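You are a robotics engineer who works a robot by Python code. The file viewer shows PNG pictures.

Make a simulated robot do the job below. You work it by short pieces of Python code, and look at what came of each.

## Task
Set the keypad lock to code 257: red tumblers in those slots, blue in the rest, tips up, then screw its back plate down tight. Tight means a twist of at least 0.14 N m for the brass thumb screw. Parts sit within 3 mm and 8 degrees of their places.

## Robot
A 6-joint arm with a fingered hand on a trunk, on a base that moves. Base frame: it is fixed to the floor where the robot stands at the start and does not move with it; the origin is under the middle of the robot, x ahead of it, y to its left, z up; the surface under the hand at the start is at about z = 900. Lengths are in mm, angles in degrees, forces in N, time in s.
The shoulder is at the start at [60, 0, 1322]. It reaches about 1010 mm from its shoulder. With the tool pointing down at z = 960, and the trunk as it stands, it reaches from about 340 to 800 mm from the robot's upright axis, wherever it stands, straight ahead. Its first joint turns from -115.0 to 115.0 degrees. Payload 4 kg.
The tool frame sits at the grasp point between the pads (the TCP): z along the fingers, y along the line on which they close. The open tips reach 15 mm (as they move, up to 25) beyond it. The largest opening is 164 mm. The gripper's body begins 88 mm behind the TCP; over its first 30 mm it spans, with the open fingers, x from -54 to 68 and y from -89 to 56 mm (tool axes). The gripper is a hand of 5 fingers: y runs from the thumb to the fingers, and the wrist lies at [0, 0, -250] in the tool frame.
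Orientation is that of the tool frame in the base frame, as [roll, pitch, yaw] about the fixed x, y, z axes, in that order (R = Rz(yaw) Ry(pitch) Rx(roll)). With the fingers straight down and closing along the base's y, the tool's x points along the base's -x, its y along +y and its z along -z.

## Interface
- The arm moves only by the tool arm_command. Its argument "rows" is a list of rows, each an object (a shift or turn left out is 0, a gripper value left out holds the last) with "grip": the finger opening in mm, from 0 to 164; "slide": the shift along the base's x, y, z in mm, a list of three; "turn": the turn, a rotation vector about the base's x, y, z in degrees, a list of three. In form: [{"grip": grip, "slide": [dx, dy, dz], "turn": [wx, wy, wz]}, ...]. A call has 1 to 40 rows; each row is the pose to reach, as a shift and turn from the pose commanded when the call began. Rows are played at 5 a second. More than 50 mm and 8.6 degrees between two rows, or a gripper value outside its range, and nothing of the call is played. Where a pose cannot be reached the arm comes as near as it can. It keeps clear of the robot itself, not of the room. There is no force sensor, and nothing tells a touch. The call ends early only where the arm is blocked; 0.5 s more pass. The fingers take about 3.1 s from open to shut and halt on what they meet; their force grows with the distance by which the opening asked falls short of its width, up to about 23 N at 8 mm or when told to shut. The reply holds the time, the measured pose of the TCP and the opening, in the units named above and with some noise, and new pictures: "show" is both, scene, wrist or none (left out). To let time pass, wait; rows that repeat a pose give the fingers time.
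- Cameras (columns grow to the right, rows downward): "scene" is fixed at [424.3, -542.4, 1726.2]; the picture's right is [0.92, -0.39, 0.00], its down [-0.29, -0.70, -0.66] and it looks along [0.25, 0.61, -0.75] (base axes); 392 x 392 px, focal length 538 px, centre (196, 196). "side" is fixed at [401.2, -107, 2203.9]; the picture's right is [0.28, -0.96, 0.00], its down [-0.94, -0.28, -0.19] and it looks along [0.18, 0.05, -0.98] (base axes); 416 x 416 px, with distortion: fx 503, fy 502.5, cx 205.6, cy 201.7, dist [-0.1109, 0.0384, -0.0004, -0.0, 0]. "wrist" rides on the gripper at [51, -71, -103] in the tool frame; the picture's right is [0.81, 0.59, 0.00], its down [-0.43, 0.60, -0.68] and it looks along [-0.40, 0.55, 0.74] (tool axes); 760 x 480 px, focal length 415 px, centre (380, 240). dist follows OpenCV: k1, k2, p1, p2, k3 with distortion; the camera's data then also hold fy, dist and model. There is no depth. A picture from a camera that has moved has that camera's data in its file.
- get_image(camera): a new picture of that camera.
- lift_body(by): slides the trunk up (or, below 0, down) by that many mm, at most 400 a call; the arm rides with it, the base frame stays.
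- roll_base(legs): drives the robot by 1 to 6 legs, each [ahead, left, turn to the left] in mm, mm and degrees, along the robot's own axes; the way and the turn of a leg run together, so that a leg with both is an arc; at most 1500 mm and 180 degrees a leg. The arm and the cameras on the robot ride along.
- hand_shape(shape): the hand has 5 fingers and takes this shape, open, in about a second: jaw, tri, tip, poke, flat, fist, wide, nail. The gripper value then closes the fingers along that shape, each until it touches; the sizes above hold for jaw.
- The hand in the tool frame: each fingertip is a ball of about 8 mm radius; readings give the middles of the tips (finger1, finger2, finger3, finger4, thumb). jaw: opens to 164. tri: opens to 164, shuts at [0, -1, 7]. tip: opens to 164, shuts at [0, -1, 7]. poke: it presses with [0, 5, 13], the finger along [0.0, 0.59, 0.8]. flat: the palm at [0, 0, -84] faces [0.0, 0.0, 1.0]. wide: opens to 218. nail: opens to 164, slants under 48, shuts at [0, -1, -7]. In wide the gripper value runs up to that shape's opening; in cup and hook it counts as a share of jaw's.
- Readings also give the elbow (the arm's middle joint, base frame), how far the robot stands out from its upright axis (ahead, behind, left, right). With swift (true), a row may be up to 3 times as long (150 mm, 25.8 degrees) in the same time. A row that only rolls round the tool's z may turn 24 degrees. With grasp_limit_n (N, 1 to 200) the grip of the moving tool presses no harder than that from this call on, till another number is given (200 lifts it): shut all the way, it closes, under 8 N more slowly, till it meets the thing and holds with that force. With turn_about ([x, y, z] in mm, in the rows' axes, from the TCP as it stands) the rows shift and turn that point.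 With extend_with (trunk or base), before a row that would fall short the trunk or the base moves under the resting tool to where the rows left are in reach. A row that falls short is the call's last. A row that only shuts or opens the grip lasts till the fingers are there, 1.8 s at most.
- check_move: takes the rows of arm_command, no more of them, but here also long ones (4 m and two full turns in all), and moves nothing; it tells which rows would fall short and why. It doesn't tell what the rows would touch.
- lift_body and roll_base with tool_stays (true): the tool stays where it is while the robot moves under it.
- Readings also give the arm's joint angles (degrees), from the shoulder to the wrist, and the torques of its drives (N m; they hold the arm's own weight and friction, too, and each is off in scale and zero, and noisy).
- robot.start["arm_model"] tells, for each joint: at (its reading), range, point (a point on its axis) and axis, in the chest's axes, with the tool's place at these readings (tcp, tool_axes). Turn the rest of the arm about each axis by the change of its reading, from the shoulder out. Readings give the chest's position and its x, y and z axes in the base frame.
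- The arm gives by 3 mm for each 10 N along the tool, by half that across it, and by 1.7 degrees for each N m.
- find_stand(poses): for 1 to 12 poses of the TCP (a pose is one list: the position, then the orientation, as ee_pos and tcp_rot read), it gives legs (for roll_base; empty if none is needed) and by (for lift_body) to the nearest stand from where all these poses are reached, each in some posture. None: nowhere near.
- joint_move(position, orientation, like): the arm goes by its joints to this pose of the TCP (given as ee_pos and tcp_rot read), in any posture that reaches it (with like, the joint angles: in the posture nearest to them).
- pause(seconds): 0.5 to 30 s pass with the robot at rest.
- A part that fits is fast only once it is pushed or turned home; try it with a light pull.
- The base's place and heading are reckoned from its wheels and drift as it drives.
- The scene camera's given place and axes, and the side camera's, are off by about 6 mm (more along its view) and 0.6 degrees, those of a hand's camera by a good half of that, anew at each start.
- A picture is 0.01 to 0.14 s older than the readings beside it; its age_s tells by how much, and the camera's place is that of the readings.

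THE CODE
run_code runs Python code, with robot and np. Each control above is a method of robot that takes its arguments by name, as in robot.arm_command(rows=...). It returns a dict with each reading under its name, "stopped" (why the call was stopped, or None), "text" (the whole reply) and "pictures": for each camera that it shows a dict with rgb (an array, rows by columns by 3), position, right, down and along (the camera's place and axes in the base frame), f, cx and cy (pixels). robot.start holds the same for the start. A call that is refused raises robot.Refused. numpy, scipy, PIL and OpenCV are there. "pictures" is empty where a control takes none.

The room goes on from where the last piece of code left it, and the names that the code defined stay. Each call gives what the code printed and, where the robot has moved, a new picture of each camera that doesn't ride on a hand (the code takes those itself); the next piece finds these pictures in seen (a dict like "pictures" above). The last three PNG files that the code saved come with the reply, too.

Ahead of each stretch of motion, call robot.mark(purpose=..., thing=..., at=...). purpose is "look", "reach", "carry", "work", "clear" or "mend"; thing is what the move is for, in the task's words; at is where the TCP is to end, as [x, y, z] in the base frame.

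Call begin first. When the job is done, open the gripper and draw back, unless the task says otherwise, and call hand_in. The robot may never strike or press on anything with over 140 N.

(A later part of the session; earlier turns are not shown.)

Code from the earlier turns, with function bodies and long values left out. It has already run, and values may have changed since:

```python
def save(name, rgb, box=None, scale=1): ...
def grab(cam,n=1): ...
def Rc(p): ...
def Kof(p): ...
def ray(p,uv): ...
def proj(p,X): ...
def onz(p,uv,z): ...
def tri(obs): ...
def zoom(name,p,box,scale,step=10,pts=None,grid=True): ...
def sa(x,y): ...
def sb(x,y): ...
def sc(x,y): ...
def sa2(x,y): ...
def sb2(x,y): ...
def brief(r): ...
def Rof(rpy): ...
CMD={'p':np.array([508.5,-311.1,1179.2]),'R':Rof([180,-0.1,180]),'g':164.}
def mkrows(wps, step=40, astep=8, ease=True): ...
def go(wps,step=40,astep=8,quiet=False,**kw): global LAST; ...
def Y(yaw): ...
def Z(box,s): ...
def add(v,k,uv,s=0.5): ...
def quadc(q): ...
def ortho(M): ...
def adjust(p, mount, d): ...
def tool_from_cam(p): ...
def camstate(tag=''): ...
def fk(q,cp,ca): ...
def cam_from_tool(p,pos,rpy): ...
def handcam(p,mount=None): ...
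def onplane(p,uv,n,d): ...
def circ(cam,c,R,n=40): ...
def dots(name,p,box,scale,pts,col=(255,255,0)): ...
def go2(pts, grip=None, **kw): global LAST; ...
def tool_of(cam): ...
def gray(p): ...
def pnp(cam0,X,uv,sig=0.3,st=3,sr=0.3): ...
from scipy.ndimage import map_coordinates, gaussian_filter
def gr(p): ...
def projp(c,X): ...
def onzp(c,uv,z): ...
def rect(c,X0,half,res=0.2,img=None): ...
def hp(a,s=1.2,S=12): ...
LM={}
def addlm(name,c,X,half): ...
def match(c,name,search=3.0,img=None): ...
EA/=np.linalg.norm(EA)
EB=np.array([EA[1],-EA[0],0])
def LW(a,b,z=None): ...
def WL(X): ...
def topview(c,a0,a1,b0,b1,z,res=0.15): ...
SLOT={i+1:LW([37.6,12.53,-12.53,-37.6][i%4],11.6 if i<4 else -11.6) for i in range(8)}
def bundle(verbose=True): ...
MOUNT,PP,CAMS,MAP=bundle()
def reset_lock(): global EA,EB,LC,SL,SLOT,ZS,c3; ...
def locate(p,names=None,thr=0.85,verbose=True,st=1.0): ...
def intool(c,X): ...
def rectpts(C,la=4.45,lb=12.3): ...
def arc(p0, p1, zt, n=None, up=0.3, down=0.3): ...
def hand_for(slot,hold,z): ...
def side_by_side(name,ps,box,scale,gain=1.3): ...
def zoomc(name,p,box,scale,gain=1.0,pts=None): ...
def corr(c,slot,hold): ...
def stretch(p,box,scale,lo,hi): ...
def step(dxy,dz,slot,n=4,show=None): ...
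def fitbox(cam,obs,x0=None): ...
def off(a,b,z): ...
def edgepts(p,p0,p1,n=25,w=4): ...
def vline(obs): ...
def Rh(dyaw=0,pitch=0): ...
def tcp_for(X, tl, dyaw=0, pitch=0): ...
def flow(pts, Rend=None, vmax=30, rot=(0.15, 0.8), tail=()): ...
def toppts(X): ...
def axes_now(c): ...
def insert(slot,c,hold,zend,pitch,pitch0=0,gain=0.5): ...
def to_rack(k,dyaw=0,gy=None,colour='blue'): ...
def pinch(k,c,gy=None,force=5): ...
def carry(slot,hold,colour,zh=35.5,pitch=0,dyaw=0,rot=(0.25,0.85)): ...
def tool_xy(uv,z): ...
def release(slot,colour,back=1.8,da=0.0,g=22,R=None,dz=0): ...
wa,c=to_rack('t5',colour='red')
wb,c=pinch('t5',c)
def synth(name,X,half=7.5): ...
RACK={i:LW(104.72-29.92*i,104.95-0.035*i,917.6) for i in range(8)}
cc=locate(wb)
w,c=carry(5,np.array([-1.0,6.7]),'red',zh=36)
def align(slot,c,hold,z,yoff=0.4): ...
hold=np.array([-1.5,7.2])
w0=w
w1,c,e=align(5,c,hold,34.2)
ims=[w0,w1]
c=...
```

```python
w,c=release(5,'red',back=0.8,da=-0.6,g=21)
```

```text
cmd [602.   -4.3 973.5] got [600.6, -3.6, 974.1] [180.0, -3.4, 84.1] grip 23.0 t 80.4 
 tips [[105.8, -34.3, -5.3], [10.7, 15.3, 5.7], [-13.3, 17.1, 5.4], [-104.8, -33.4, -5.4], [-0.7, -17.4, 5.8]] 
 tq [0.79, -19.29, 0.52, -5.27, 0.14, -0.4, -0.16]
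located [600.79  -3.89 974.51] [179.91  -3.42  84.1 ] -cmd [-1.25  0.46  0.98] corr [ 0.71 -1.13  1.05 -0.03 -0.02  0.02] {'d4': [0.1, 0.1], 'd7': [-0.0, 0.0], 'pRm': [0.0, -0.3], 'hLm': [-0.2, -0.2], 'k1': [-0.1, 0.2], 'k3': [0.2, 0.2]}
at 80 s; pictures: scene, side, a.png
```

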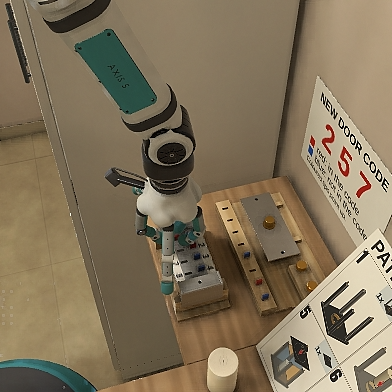

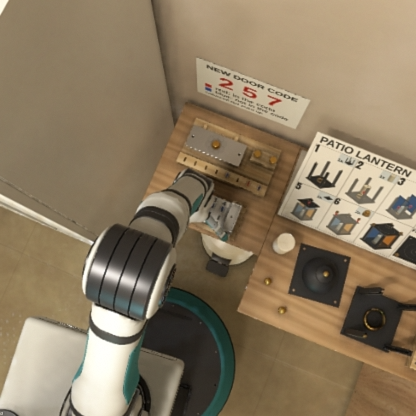

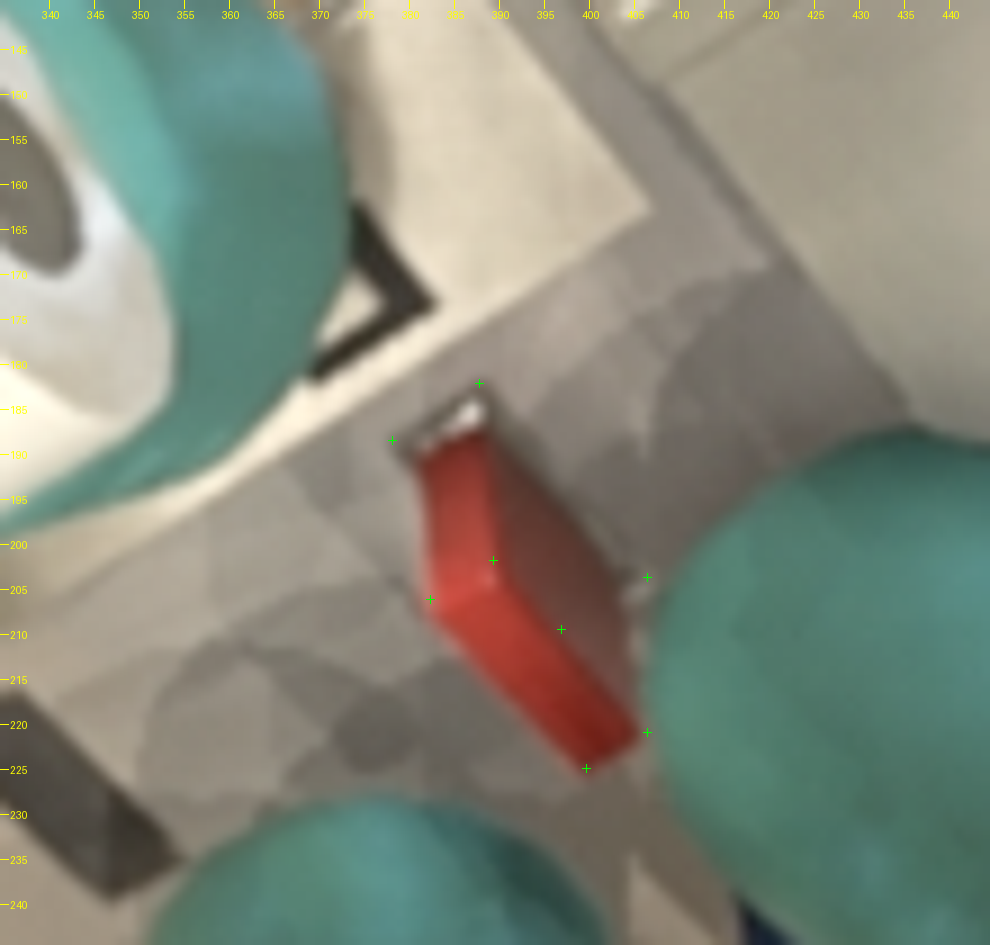

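```python
OFFR=np.array([0.0,1.0,0.7])
wa,c=to_rack('t4',colour='blue')
zoomc('b.png',wa,(335,140,445,245),9,1.2,pts=projp(c,toppts(MAP['t4'])))
wb,c=pinch('t4',c)
ims=[wa]
if wb is not None:
    ims.append(wb)
    w,c=carry(6,np.array([-1.0,7.0]),'blue',zh=35.5);ims.append(w)
side_by_side('a.png',ims,(365,150,415,250),8)
```

```text
cmd [714.1 -67.7 936.9] got [713.9, -64.9, 936.2] [179.9, -0.2, 84.2] grip 21.7 t 83.1 
 tips [[113.6, -36.8, -11.7], [10.7, 15.3, 5.7], [-10.4, 15.2, 5.4], [-113.0, -36.7, -11.2], [0.3, -18.4, 6.8]] 
 tq [1.31, -24.14, 0.42, -6.76, 0.14, -0.5, -0.21]
located [714.09 -66.18 936.65] [ 1.7982e+02 -7.0000e-02  8.4210e+01] -cmd [ 0.03  1.49 -0.27] corr [ 0.66  0.23 -1.21  0.03  0.02  0.  ] {'d3': [0.0, 0.1], 'd4': [-0.1, -0.0], 'pRm': [-0.0, -0.3], 'k1': [0.2, 0.2], 'k2': [-0.0, -0.3], 'k3': [0.0, 0.1], 'k5': [-0.1, -0.4]}
t4 in tool [-1.09  6.6   5.85]
cmd [714.  -67.9 937.4] got [714.1, -66.1, 937.0] [179.8, -0.2, 84.2] grip 6.9 t 85.0 
 tips [[102.8, -33.7, -3.4], [8.0, 8.5, 6.1], [-7.8, 8.4, 6.2], [-103.0, -32.7, -2.4], [-0.2, -4.8, 5.9]] 
 tq [1.17, -23.76, 0.51, -6.87, 0.14, -0.4, -0.19]
located [713.74 -66.31 937.81] [ 1.798e+02 -1.200e-01  8.415e+01] -cmd [-0.3   1.56  0.43] corr [-0.58 -0.12 -0.14 -0.    0.03  0.03] {'d3': [0.0, 0.0], 'd4': [-0.0, 0.0], 'k2': [-0.0, -0.8], 'k3': [-0.0, -0.0]}
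t4 rack slot in tool [-0.93  6.93  7.  ]
cmd [600.8 -28.2 984.3] got [601.2, -25.6, 984.0] [179.8, -0.2, 84.2] grip 5.2 t 88.1 
 tips [[94.1, -29.9, 3.6], [8.0, 8.5, 6.1], [-7.8, 8.4, 6.2], [-97.8, -30.8, 2.3], [-0.2, -4.8, 5.9]] 
 tq [0.67, -18.5, 0.56, -4.9, 0.13, -0.44, -0.17]
located [601.61 -26.98 985.69] [ 1.798e+02 -1.600e-01  8.408e+01] -cmd [0.82 1.23 1.37] corr [-0.34 -1.37 -0.01 -0.02  0.01  0.02] {'d1': [-0.1, -0.1], 'd5': [-0.0, 0.0], 'd6': [-0.0, 0.1], 'hLm': [0.2, -0.2], 'k2': [0.1, 0.0], 'k5': [0.4, 0.1]}
slot in tool [-1.53  5.8  35.89]
parked [array([108.2, -47.1, 971.9]), array([-83.7, -48.5, 972.6])]
at 88 s; pictures: scene, side, b.png, a.png
```

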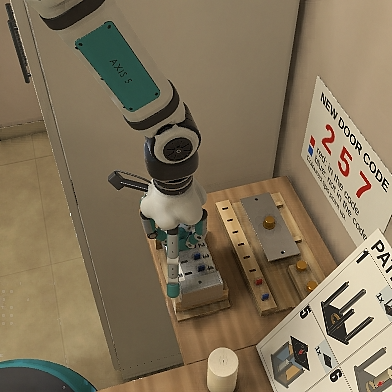

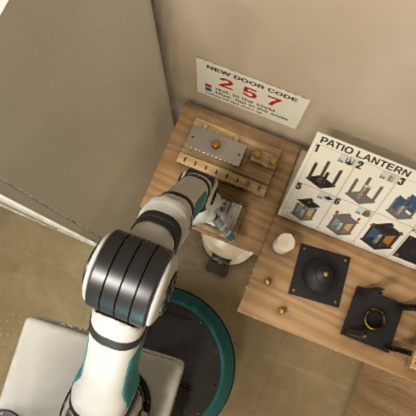

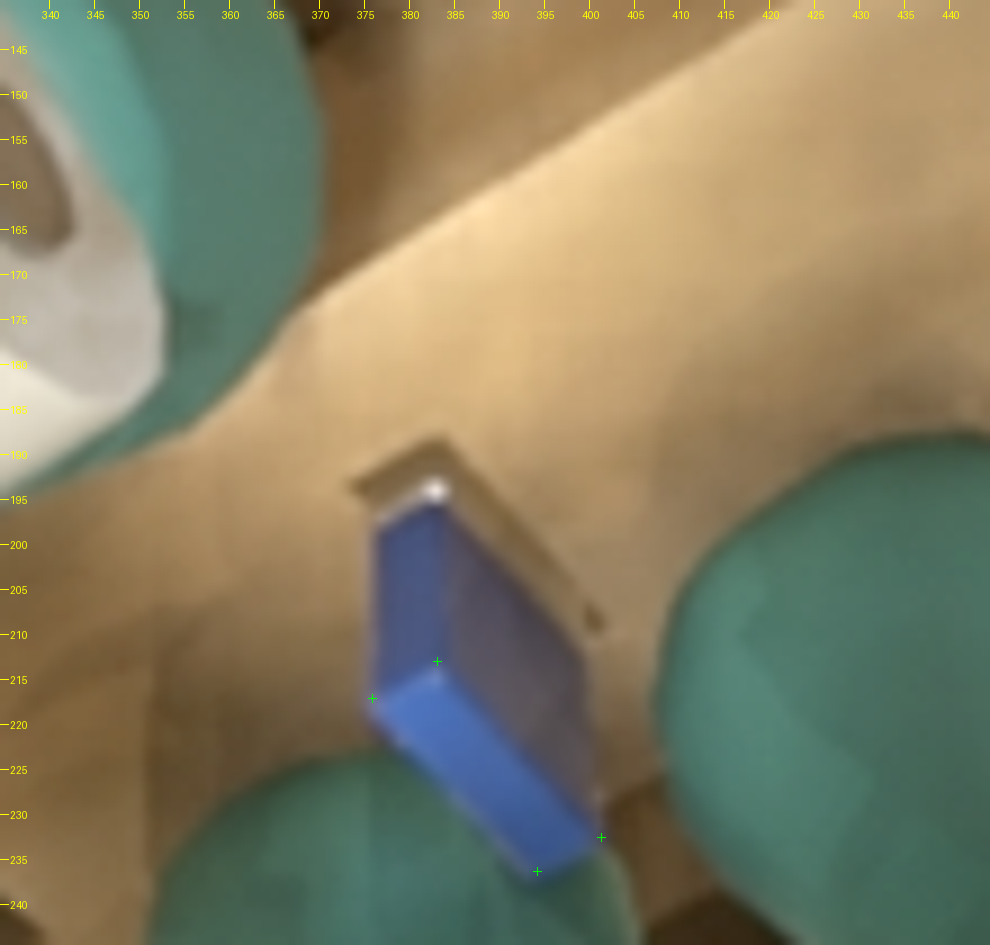

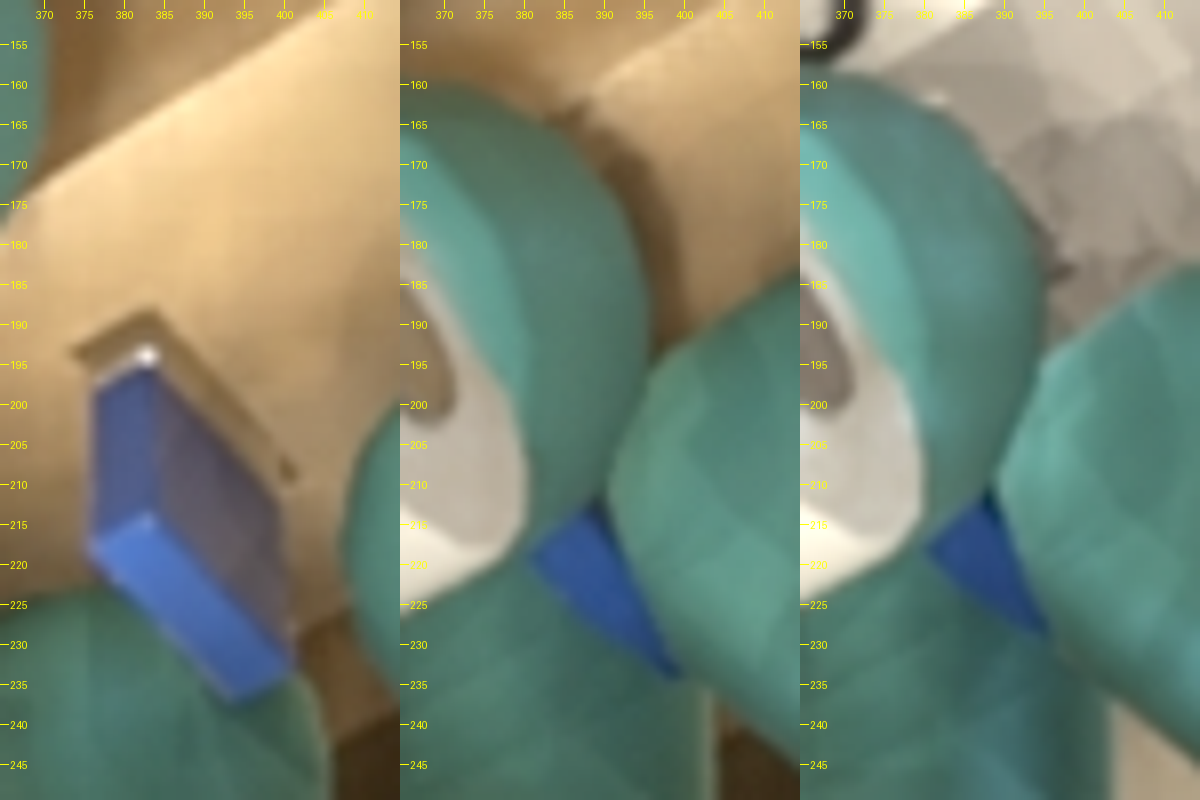

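```python
def redness(p,colour):
    a=p['rgb'][200:245,368:405].astype(float)
    m=(a[...,0]-a[...,1]>25) if colour=='red' else (a[...,2]-a[...,1]>14)
    ys,xs=np.nonzero(m);return (m.sum(),round(xs.mean()+368,1),round(ys.mean()+200,1)) if m.any() else (0,0,0)
def align(slot,c,hold,z,yoff=0.4,xoff=-0.4):
    tp,Rt=tool_of(c);e=intool(c,SLOT[slot])-np.r_[hold,z];o=tp-CMD['p']
    q=CMD['p']+Rt@e+np.array([0.4*(o[0]-xoff),0.7*(o[1]-yoff),0])
    r=go2([((q+CMD['p'])/2,None),(q,None)])
    w=grab('wrist',6);c=locate(w);e=intool(c,SLOT[slot]);print('slot in tool',e.round(2));return w,c,e
hold=np.array([-1.0,7.0]);w0=w
w1,c,e=align(6,c,hold,34.3)
ims=[w0,w1]
if abs(e[0]-hold[0])<0.7 and abs(e[1]-hold[1])<1.2:
    w2,c=insert(6,c,hold,24.0,0);ims.append(w2);print(redness(w1,'blue'),redness(w2,'blue'))
side_by_side('b.png',ims,(365,150,415,250),8)
```

```text
cmd [600.  -28.  982.7] got [598.8, -27.0, 985.9] [179.8, -0.2, 84.2] grip 5.6 t 89.0 
 tips [[94.1, -29.9, 3.6], [8.0, 8.5, 6.1], [-7.8, 8.4, 6.2], [-97.8, -30.8, 2.3], [-0.2, -4.8, 5.9]] 
 tq [1.02, -18.36, 0.37, -5.79, 0.11, -0.34, -0.22]
located [599.47 -27.23 985.22] [ 1.7983e+02 -1.6000e-01  8.4090e+01] -cmd [-0.57  0.79  2.5 ] corr [-0.83 -0.34  1.65 -0.02 -0.02  0.02] {'d1': [-0.0, -0.0], 'd5': [-0.0, -0.0], 'd6': [-0.1, 0.1], 'hLm': [0.2, -0.1], 'k2': [0.2, 0.2], 'k5': [0.4, 0.3]}
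slot in tool [-1.05  7.92 35.43]
cmd [600.6 -28.  972. ] got [600.6, -25.9, 972.4] [179.8, -0.2, 84.2] grip 5.6 t 90.1 
 tips [[94.1, -29.9, 3.6], [8.0, 8.5, 6.1], [-7.8, 8.4, 6.2], [-97.8, -30.8, 2.3], [-0.2, -4.8, 5.9]] 
 tq [1.64, -19.34, 0.18, -5.3, 0.24, -0.5, -0.25]
located [600.61 -27.09 973.44] [ 1.7976e+02 -1.0000e-01  8.4090e+01] -cmd [0.01 0.94 1.47] corr [-0.11  0.31 -0.37  0.01  0.    0.01] {'d1': [-0.2, -0.0], 'd5': [0.0, -0.0], 'hLm': [0.2, 0.1], 'k2': [0.2, 0.0], 'k5': [0.4, -0.1]}
slot in tool [-1.25  6.8  23.65]
parked [array([107.9, -48.1, 959.5]), array([-84. , -49.5, 960.4])]
(np.int64(114), np.float64(387.2), np.float64(220.4)) (np.int64(116), np.float64(387.3), np.float64(220.5))
at 90 s; pictures: scene, side, b.png
```

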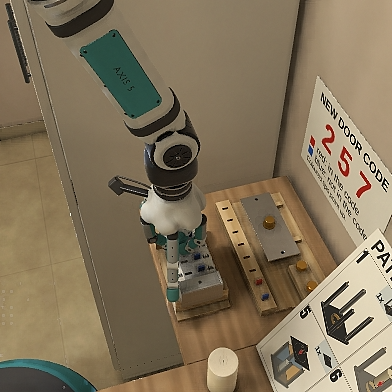

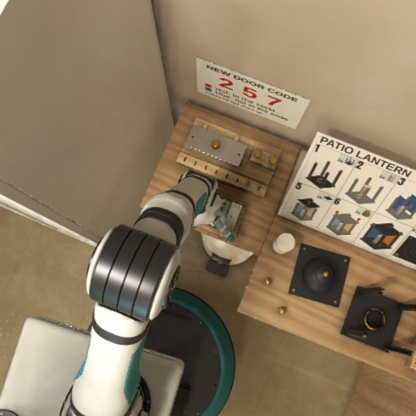

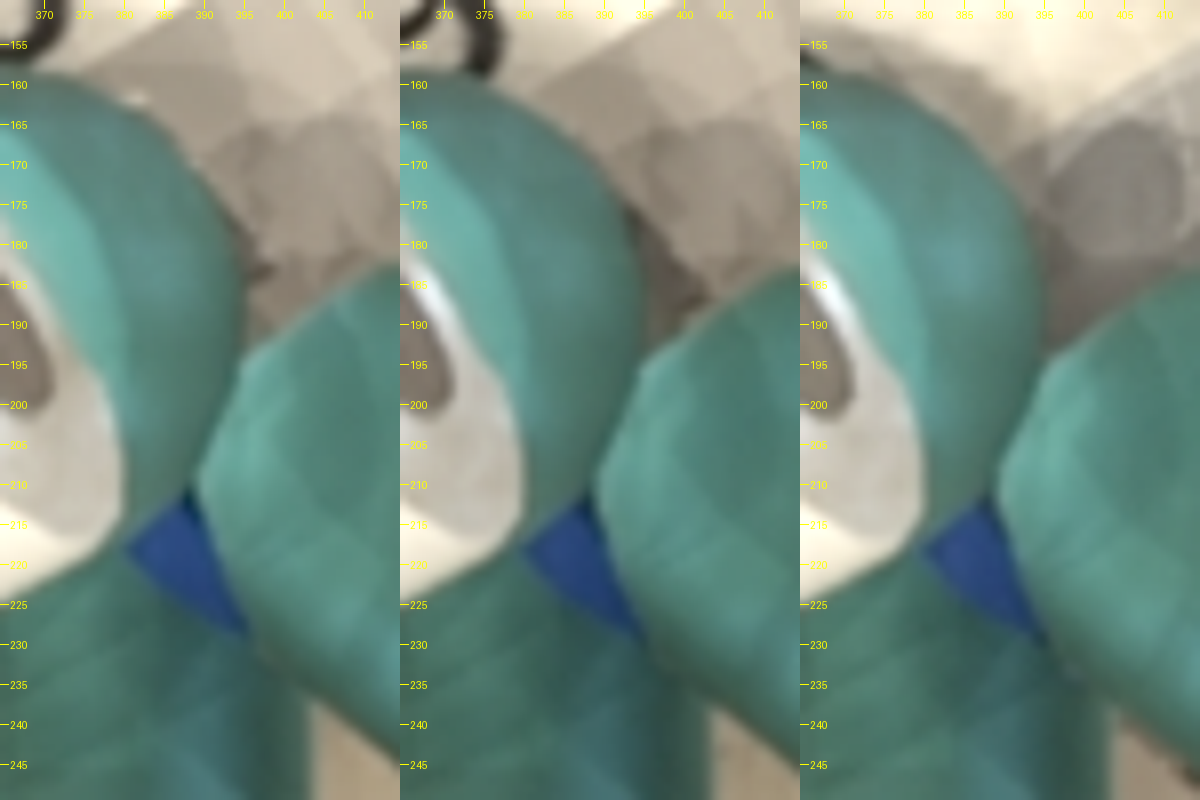

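```python
w,c=release(6,'blue',back=1.5,g=22)
synth('k4',RACK[4])
```

```text
cmd [599.1 -27.9 972. ] got [598.7, -25.1, 972.3] [179.8, -0.2, 84.2] grip 24.4 t 91.4 
 tips [[106.9, -35.3, -5.3], [12.0, 16.9, 6.3], [-12.5, 17.4, 5.6], [-106.7, -34.3, -4.9], [-0.5, -17.4, 6.6]] 
 tq [1.5, -18.97, 0.55, -5.05, 0.15, -0.39, -0.21]
located [599.35 -26.55 973.67] [ 1.7979e+02 -1.1000e-01  8.4080e+01] -cmd [0.24 1.33 1.71] corr [-0.11  0.45  0.9  -0.   -0.    0.06] {'d5': [-0.1, -0.0], 'pRm': [0.1, -0.3], 'hLm': [0.2, 0.1], 'hRm': [0.1, 0.5], 'k2': [0.1, 0.1], 'k5': [0.4, 0.0]}
at 91 s; pictures: scene, side, a.png
```

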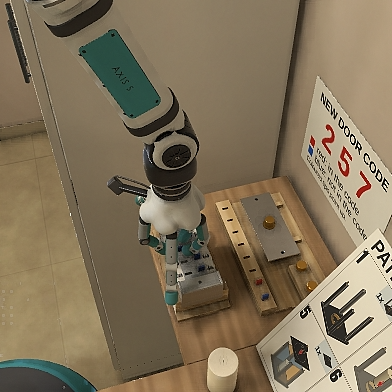

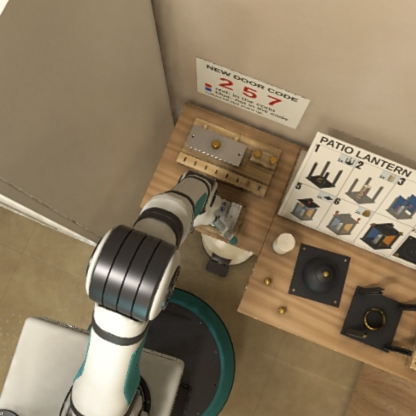

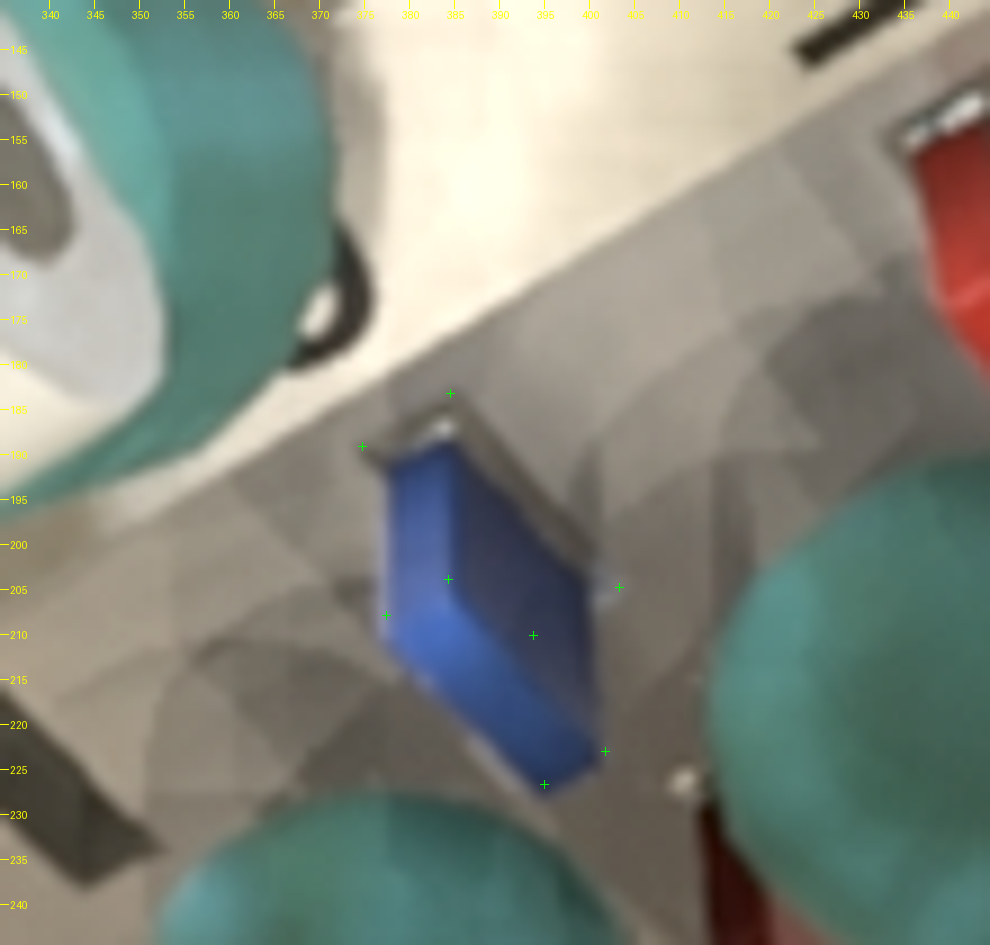

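```python
OFFR=np.array([0.0,1.3,0.3]);OFFL=np.array([0.0,0.8,1.4])
wa,c=to_rack('t6',colour='red')
zoomc('b.png',wa,(335,140,445,245),9,1.2,pts=projp(c,toppts(MAP['t6'])));save('c.png',wa['rgb'],scale=1.6)
wb,c=pinch('t6',c)
ims=[wa]
if wb is not None:
    ims.append(wb)
    w,c=carry(7,np.array([-1.0,7.0]),'red',zh=35.5);ims.append(w)
side_by_side('a.png',ims,(365,150,415,250),8)
```

```text
cmd [ 707.8 -127.4  937.3] got [708.2, -127.5, 937.7] [179.8, -0.2, 84.2] grip 22.1 t 94.2 
 tips [[113.0, -35.9, -11.3], [11.2, 15.8, 6.7], [-10.9, 16.2, 7.4], [-112.5, -37.3, -11.0], [0.2, -18.6, 6.6]] 
 tq [0.95, -24.59, 0.55, -6.46, 0.08, -0.49, -0.15]
located [ 708.23 -126.65  938.74] [ 1.7975e+02 -6.0000e-02  8.4190e+01] -cmd [0.42 0.76 1.43] corr [-0.6   0.71 -0.12  0.01  0.01  0.03] {'pRm': [0.5, -0.3], 'k5': [-0.2, 0.3], 'k4': [-0.1, -0.1]}
t6 in tool [-0.1   6.09  7.95]
cmd [ 707.6 -127.2  936.7] got [707.6, -125.9, 937.7] [179.8, -0.2, 84.2] grip 5.3 t 96.1 
 tips [[103.6, -33.7, -2.6], [7.7, 9.3, 6.1], [-7.2, 7.9, 5.4], [-104.1, -33.1, -2.9], [0.3, -5.0, 5.3]] 
 tq [1.3, -23.98, 0.66, -6.78, 0.09, -0.37, -0.12]
located [ 707.61 -126.25  938.77] [ 1.7984e+02 -9.0000e-02  8.4100e+01] -cmd [-0.01  0.94  2.11] corr [ 0.43  0.84 -0.04  0.01 -0.    0.01] {'k5': [0.3, 0.2], 'k4': [-0.2, -0.2]}
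t6 rack slot in tool [-0.43  6.76  7.98]
cmd [598.  -53.  983.9] got [597.0, -51.0, 985.3] [179.9, -0.2, 84.2] grip 5.2 t 99.1 
 tips [[94.6, -31.4, 3.2], [7.8, 8.0, 4.6], [-7.2, 7.9, 5.4], [-93.1, -30.5, 2.6], [0.3, -5.0, 5.3]] 
 tq [1.44, -19.13, 0.46, -5.6, 0.22, -0.51, -0.25]
located [597.17 -52.54 985.53] [ 1.7984e+02 -5.0000e-02  8.4130e+01] -cmd [-0.82  0.45  1.61] corr [-0.54 -0.42 -0.22 -0.01  0.01  0.03] {'d1': [0.0, -0.1], 'd2': [-0.0, -0.0], 'd5': [0.0, 0.0], 'd6': [-0.0, 0.0], 'd7': [-0.1, 0.0], 'hRm': [0.2, 0.0], 'k3': [0.3, 0.1]}
slot in tool [-0.59  7.68 35.73]
parked [array([ 82.7, -50.5, 971.9]), array([-105. ,  -50. ,  972.4])]
at 99 s; pictures: scene, side, b.png, c.png, a.png
```

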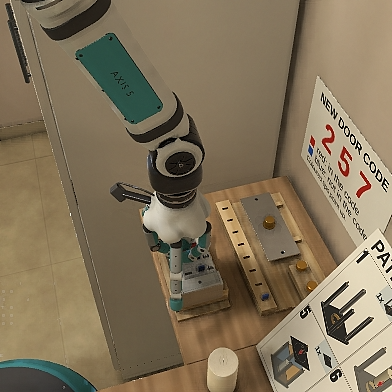

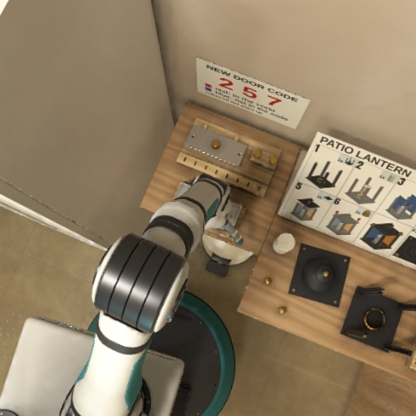

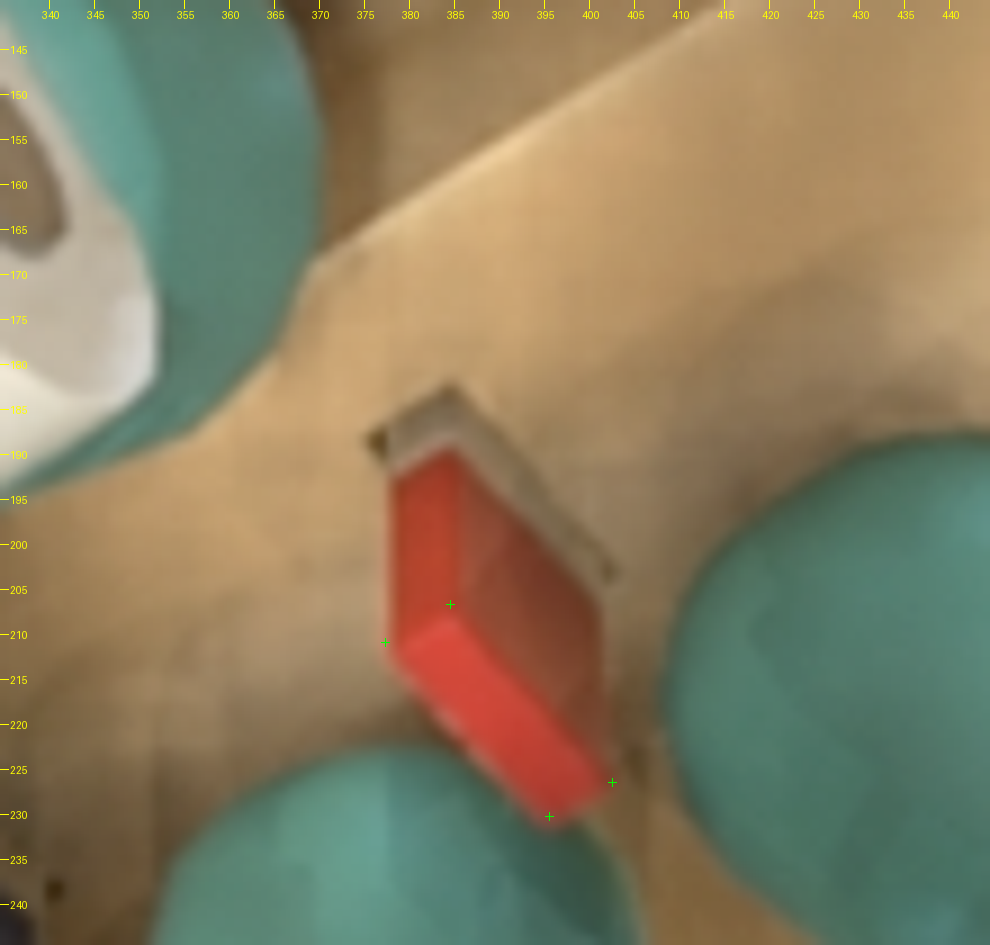

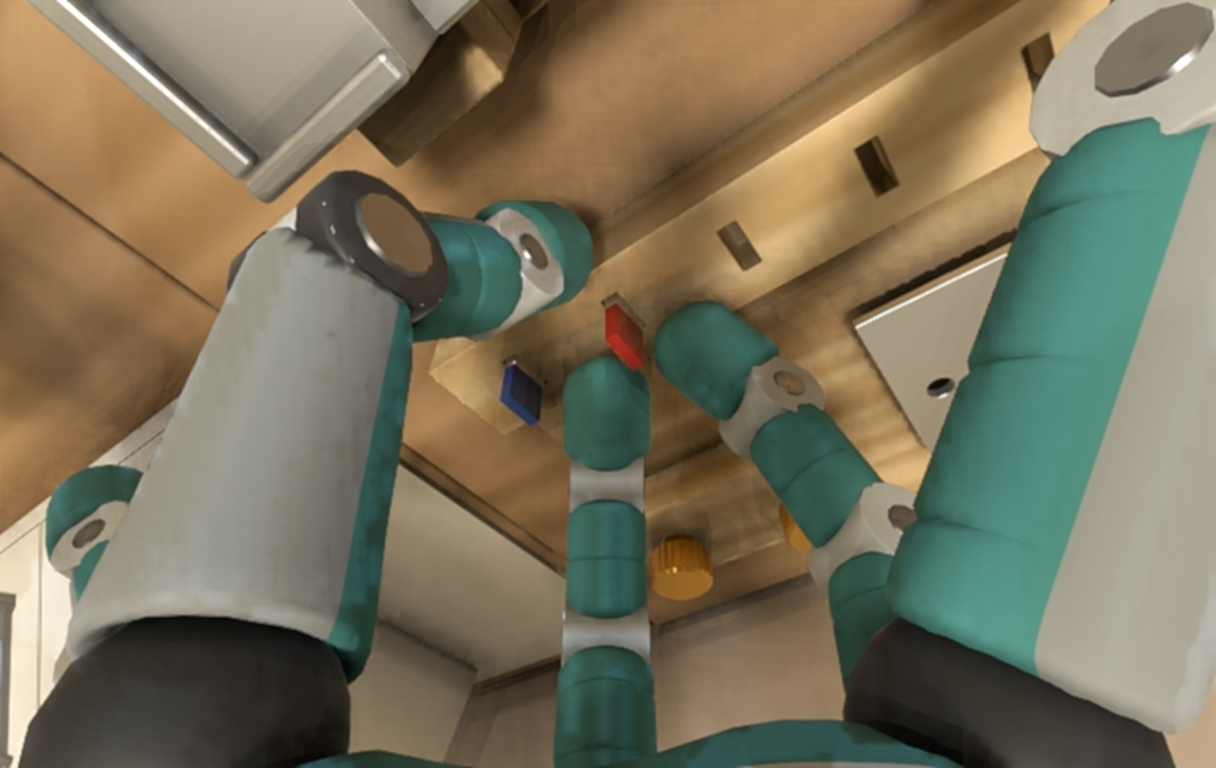

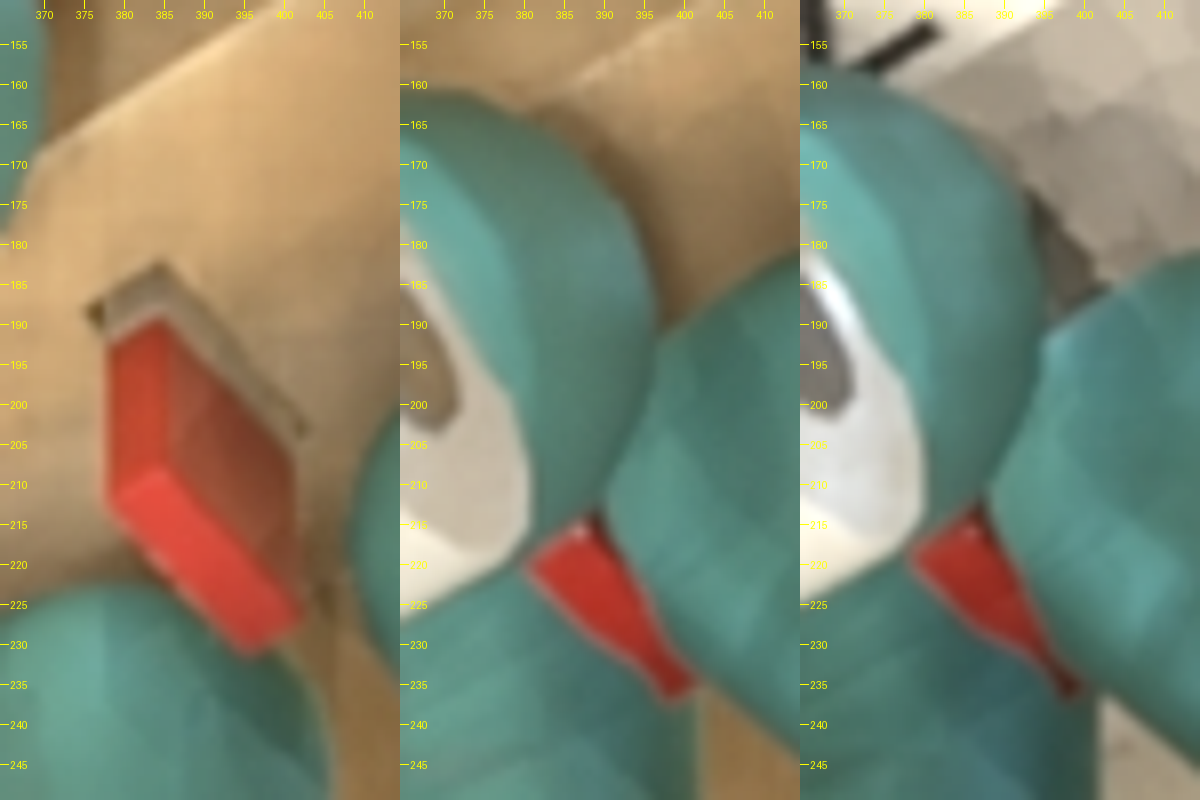

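```python
w1=w
w2,c=insert(7,c,np.array([-1.0,7.0]),24.5,0,gain=0.8);a1,a2=redness(w1,'red'),redness(w2,'red');print(a1,a2)
side_by_side('b.png',[w1,w2],(365,150,415,250),8)
if abs(a1[2]-a2[2])<1.5 and abs(a1[1]-a2[1])<1.5 and intool(c,SLOT[7])[2]<25.8:
    w,c=release(7,'red',back=float(np.clip(8.6-intool(c,SLOT[7])[1],0.5,2.2)),g=22)
synth('k6',RACK[6])
```

```text
cmd [598.7 -52.7 972.9] got [597.7, -52.7, 972.8] [179.8, -0.2, 84.2] grip 5.2 t 100.2 
 tips [[94.6, -31.4, 3.2], [7.8, 8.0, 4.6], [-7.2, 7.9, 5.4], [-93.1, -30.5, 2.6], [0.3, -5.0, 5.3]] 
 tq [1.09, -18.99, 0.75, -4.85, 0.27, -0.39, -0.24]
located [597.88 -52.56 973.73] [ 1.7973e+02 -9.0000e-02  8.4160e+01] -cmd [-0.78  0.15  0.82] corr [ 0.13 -1.11  0.27 -0.01 -0.    0.01] {'d1': [0.0, -0.2], 'd2': [-0.3, 0.2], 'd5': [0.1, -0.0], 'd6': [0.0, 0.0], 'hRm': [0.1, 0.1], 'k3': [0.2, 0.0], 'k5': [0.4, -0.2]}
slot in tool [-0.64  6.96 23.94]
parked [array([ 82.8, -49.8, 960.1]), array([-104.9,  -49.2,  960.4])]
(np.int64(150), np.float64(387.1), np.float64(222.4)) (np.int64(169), np.float64(387.6), np.float64(222.9))
cmd [597.  -52.5 972.9] got [596.1, -51.4, 972.9] [179.8, -0.2, 84.2] grip 23.9 t 101.5 
 tips [[105.6, -34.7, -5.0], [13.1, 17.3, 6.2], [-11.8, 16.6, 6.4], [-104.3, -34.0, -5.7], [-0.2, -18.0, 6.4]] 
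 tq [1.26, -18.89, 0.43, -5.28, 0.08, -0.35, -0.19]
located [596.37 -52.21 974.27] [ 1.7981e+02 -8.0000e-02  8.4130e+01] -cmd [-0.65  0.33  1.36] corr [-0.09 -0.32 -0.49 -0.01  0.01  0.06] {'d1': [0.0, -0.1], 'd5': [-0.0, 0.0], 'd6': [-0.1, 0.1], 'hRm': [0.1, 0.1], 'k5': [0.5, -0.0]}
at 101 s; pictures: scene, side, b.png, a.png
```

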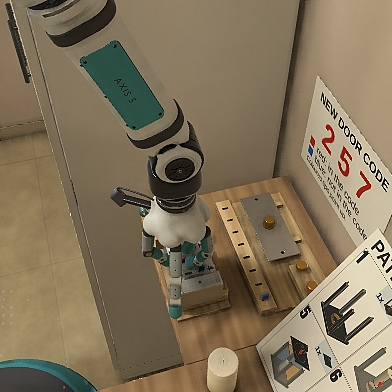

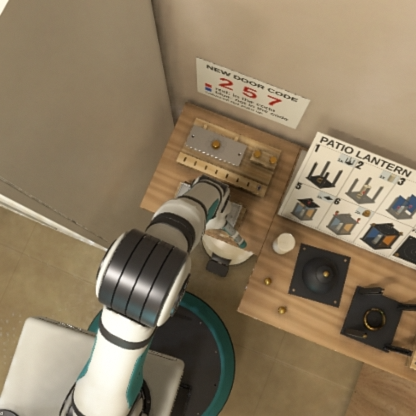

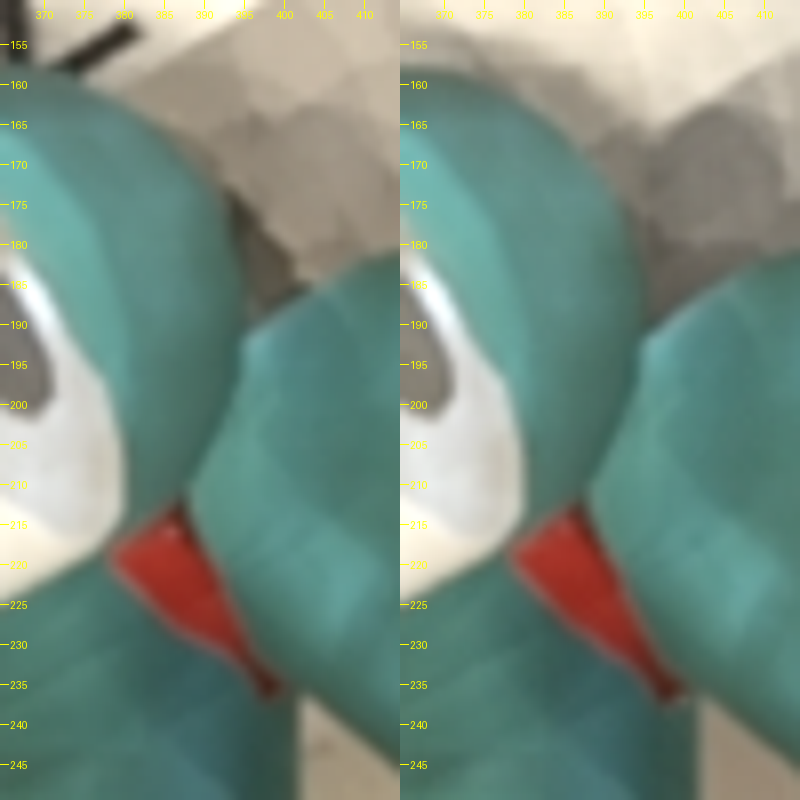

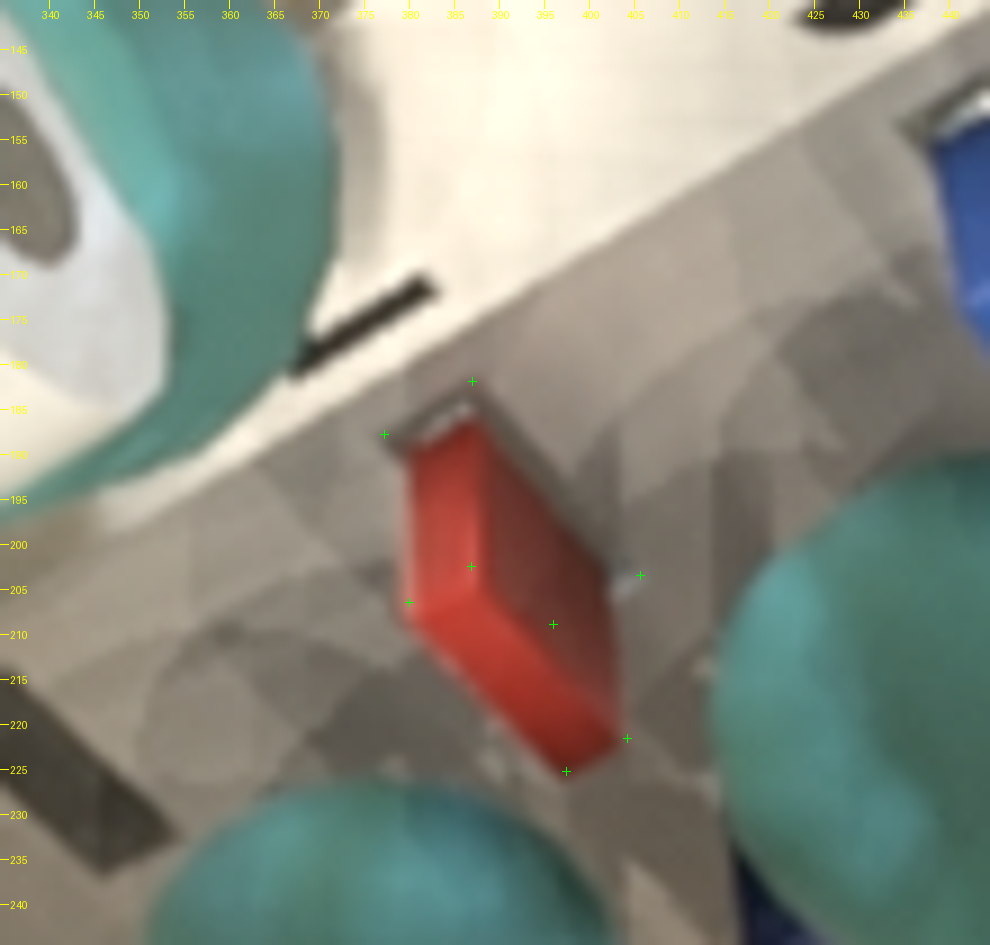

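```python
OFFR=np.array([0.1,1.0,0.8]);OFFL=np.array([-0.3,0.7,1.4])
wa,c=to_rack('t7',colour='blue')
zoomc('b.png',wa,(335,140,445,245),9,1.2,pts=projp(c,toppts(MAP['t7'])));save('c.png',wa['rgb'],scale=1.6)
W17=wa;c17=c
wb,c=pinch('t7',c)
ims=[wa]
if wb is not None:
    ims.append(wb)
    w,c=carry(8,np.array([-1.0,7.0]),'blue',zh=35.5);ims.append(w)
side_by_side('a.png',ims,(365,150,415,250),8)
```

```text
cmd [ 704.7 -157.   936.8] got [705.2, -154.3, 938.2] [179.8, -0.2, 84.2] grip 22.3 t 104.6 
 tips [[111.7, -36.6, -11.1], [12.5, 15.2, 7.0], [-10.7, 14.8, 7.6], [-111.8, -35.8, -11.3], [0.5, -19.2, 6.1]] 
 tq [0.93, -24.06, 0.29, -6.41, 0.08, -0.53, -0.15]
located [ 705.5  -155.37  938.29] [ 1.7984e+02 -1.1000e-01  8.4080e+01] -cmd [0.81 1.64 1.47] corr [ 0.13  0.32 -0.42  0.    0.    0.  ] {'k5': [0.1, -0.4], 'k4': [-0.1, 0.2], 'k6': [0.1, 0.1]}
t7 in tool [-1.3   5.94  7.49]
cmd [ 704.4 -157.3  936.5] got [704.8, -154.6, 938.2] [179.8, -0.2, 84.2] grip 3.5 t 106.4 
 tips [[105.3, -34.1, -3.8], [7.7, 8.7, 6.7], [-8.3, 8.3, 5.7], [-104.7, -33.8, -4.8], [0.6, -4.1, 5.2]] 
 tq [1.01, -24.39, 0.53, -6.55, 0.15, -0.39, -0.16]
located [ 704.82 -155.57  938.56] [ 1.7984e+02 -1.0000e-01  8.4080e+01] -cmd [0.42 1.69 2.02] corr [-0.14  0.43 -0.15  0.    0.    0.01] {'k5': [-0.1, -0.2], 'k6': [0.1, 0.1]}
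t7 rack slot in tool [-1.04  6.6   7.76]
cmd [595.8 -77.8 983.9] got [594.0, -76.2, 985.4] [179.8, -0.2, 84.2] grip 4.0 t 109.6 
 tips [[96.9, -31.8, 1.4], [8.2, 8.2, 5.5], [-7.6, 6.6, 5.7], [-97.4, -31.0, 2.1], [0.0, -5.4, 5.6]] 
 tq [1.48, -18.52, 0.5, -5.84, 0.16, -0.39, -0.2]
located [595.18 -77.47 986.13] [ 1.7983e+02 -1.6000e-01  8.4140e+01] -cmd [-0.6   0.3   2.22] corr [-0.27  0.27  0.26  0.01 -0.    0.12] {'d2': [0.1, -0.1], 'd3': [-0.0, 0.0], 'd6': [-0.1, 0.0], 'd7': [-0.0, -0.0], 'd8': [-0.1, 0.1], 'k4': [0.5, 0.0], 'k6': [0.6, -0.1]}
slot in tool [-0.66  7.15 36.34]
parked [array([ 60.1, -50.4, 974.5]), array([-134.2,  -50. ,  973.3])]
at 110 s; pictures: scene, side, b.png, c.png, a.png
```

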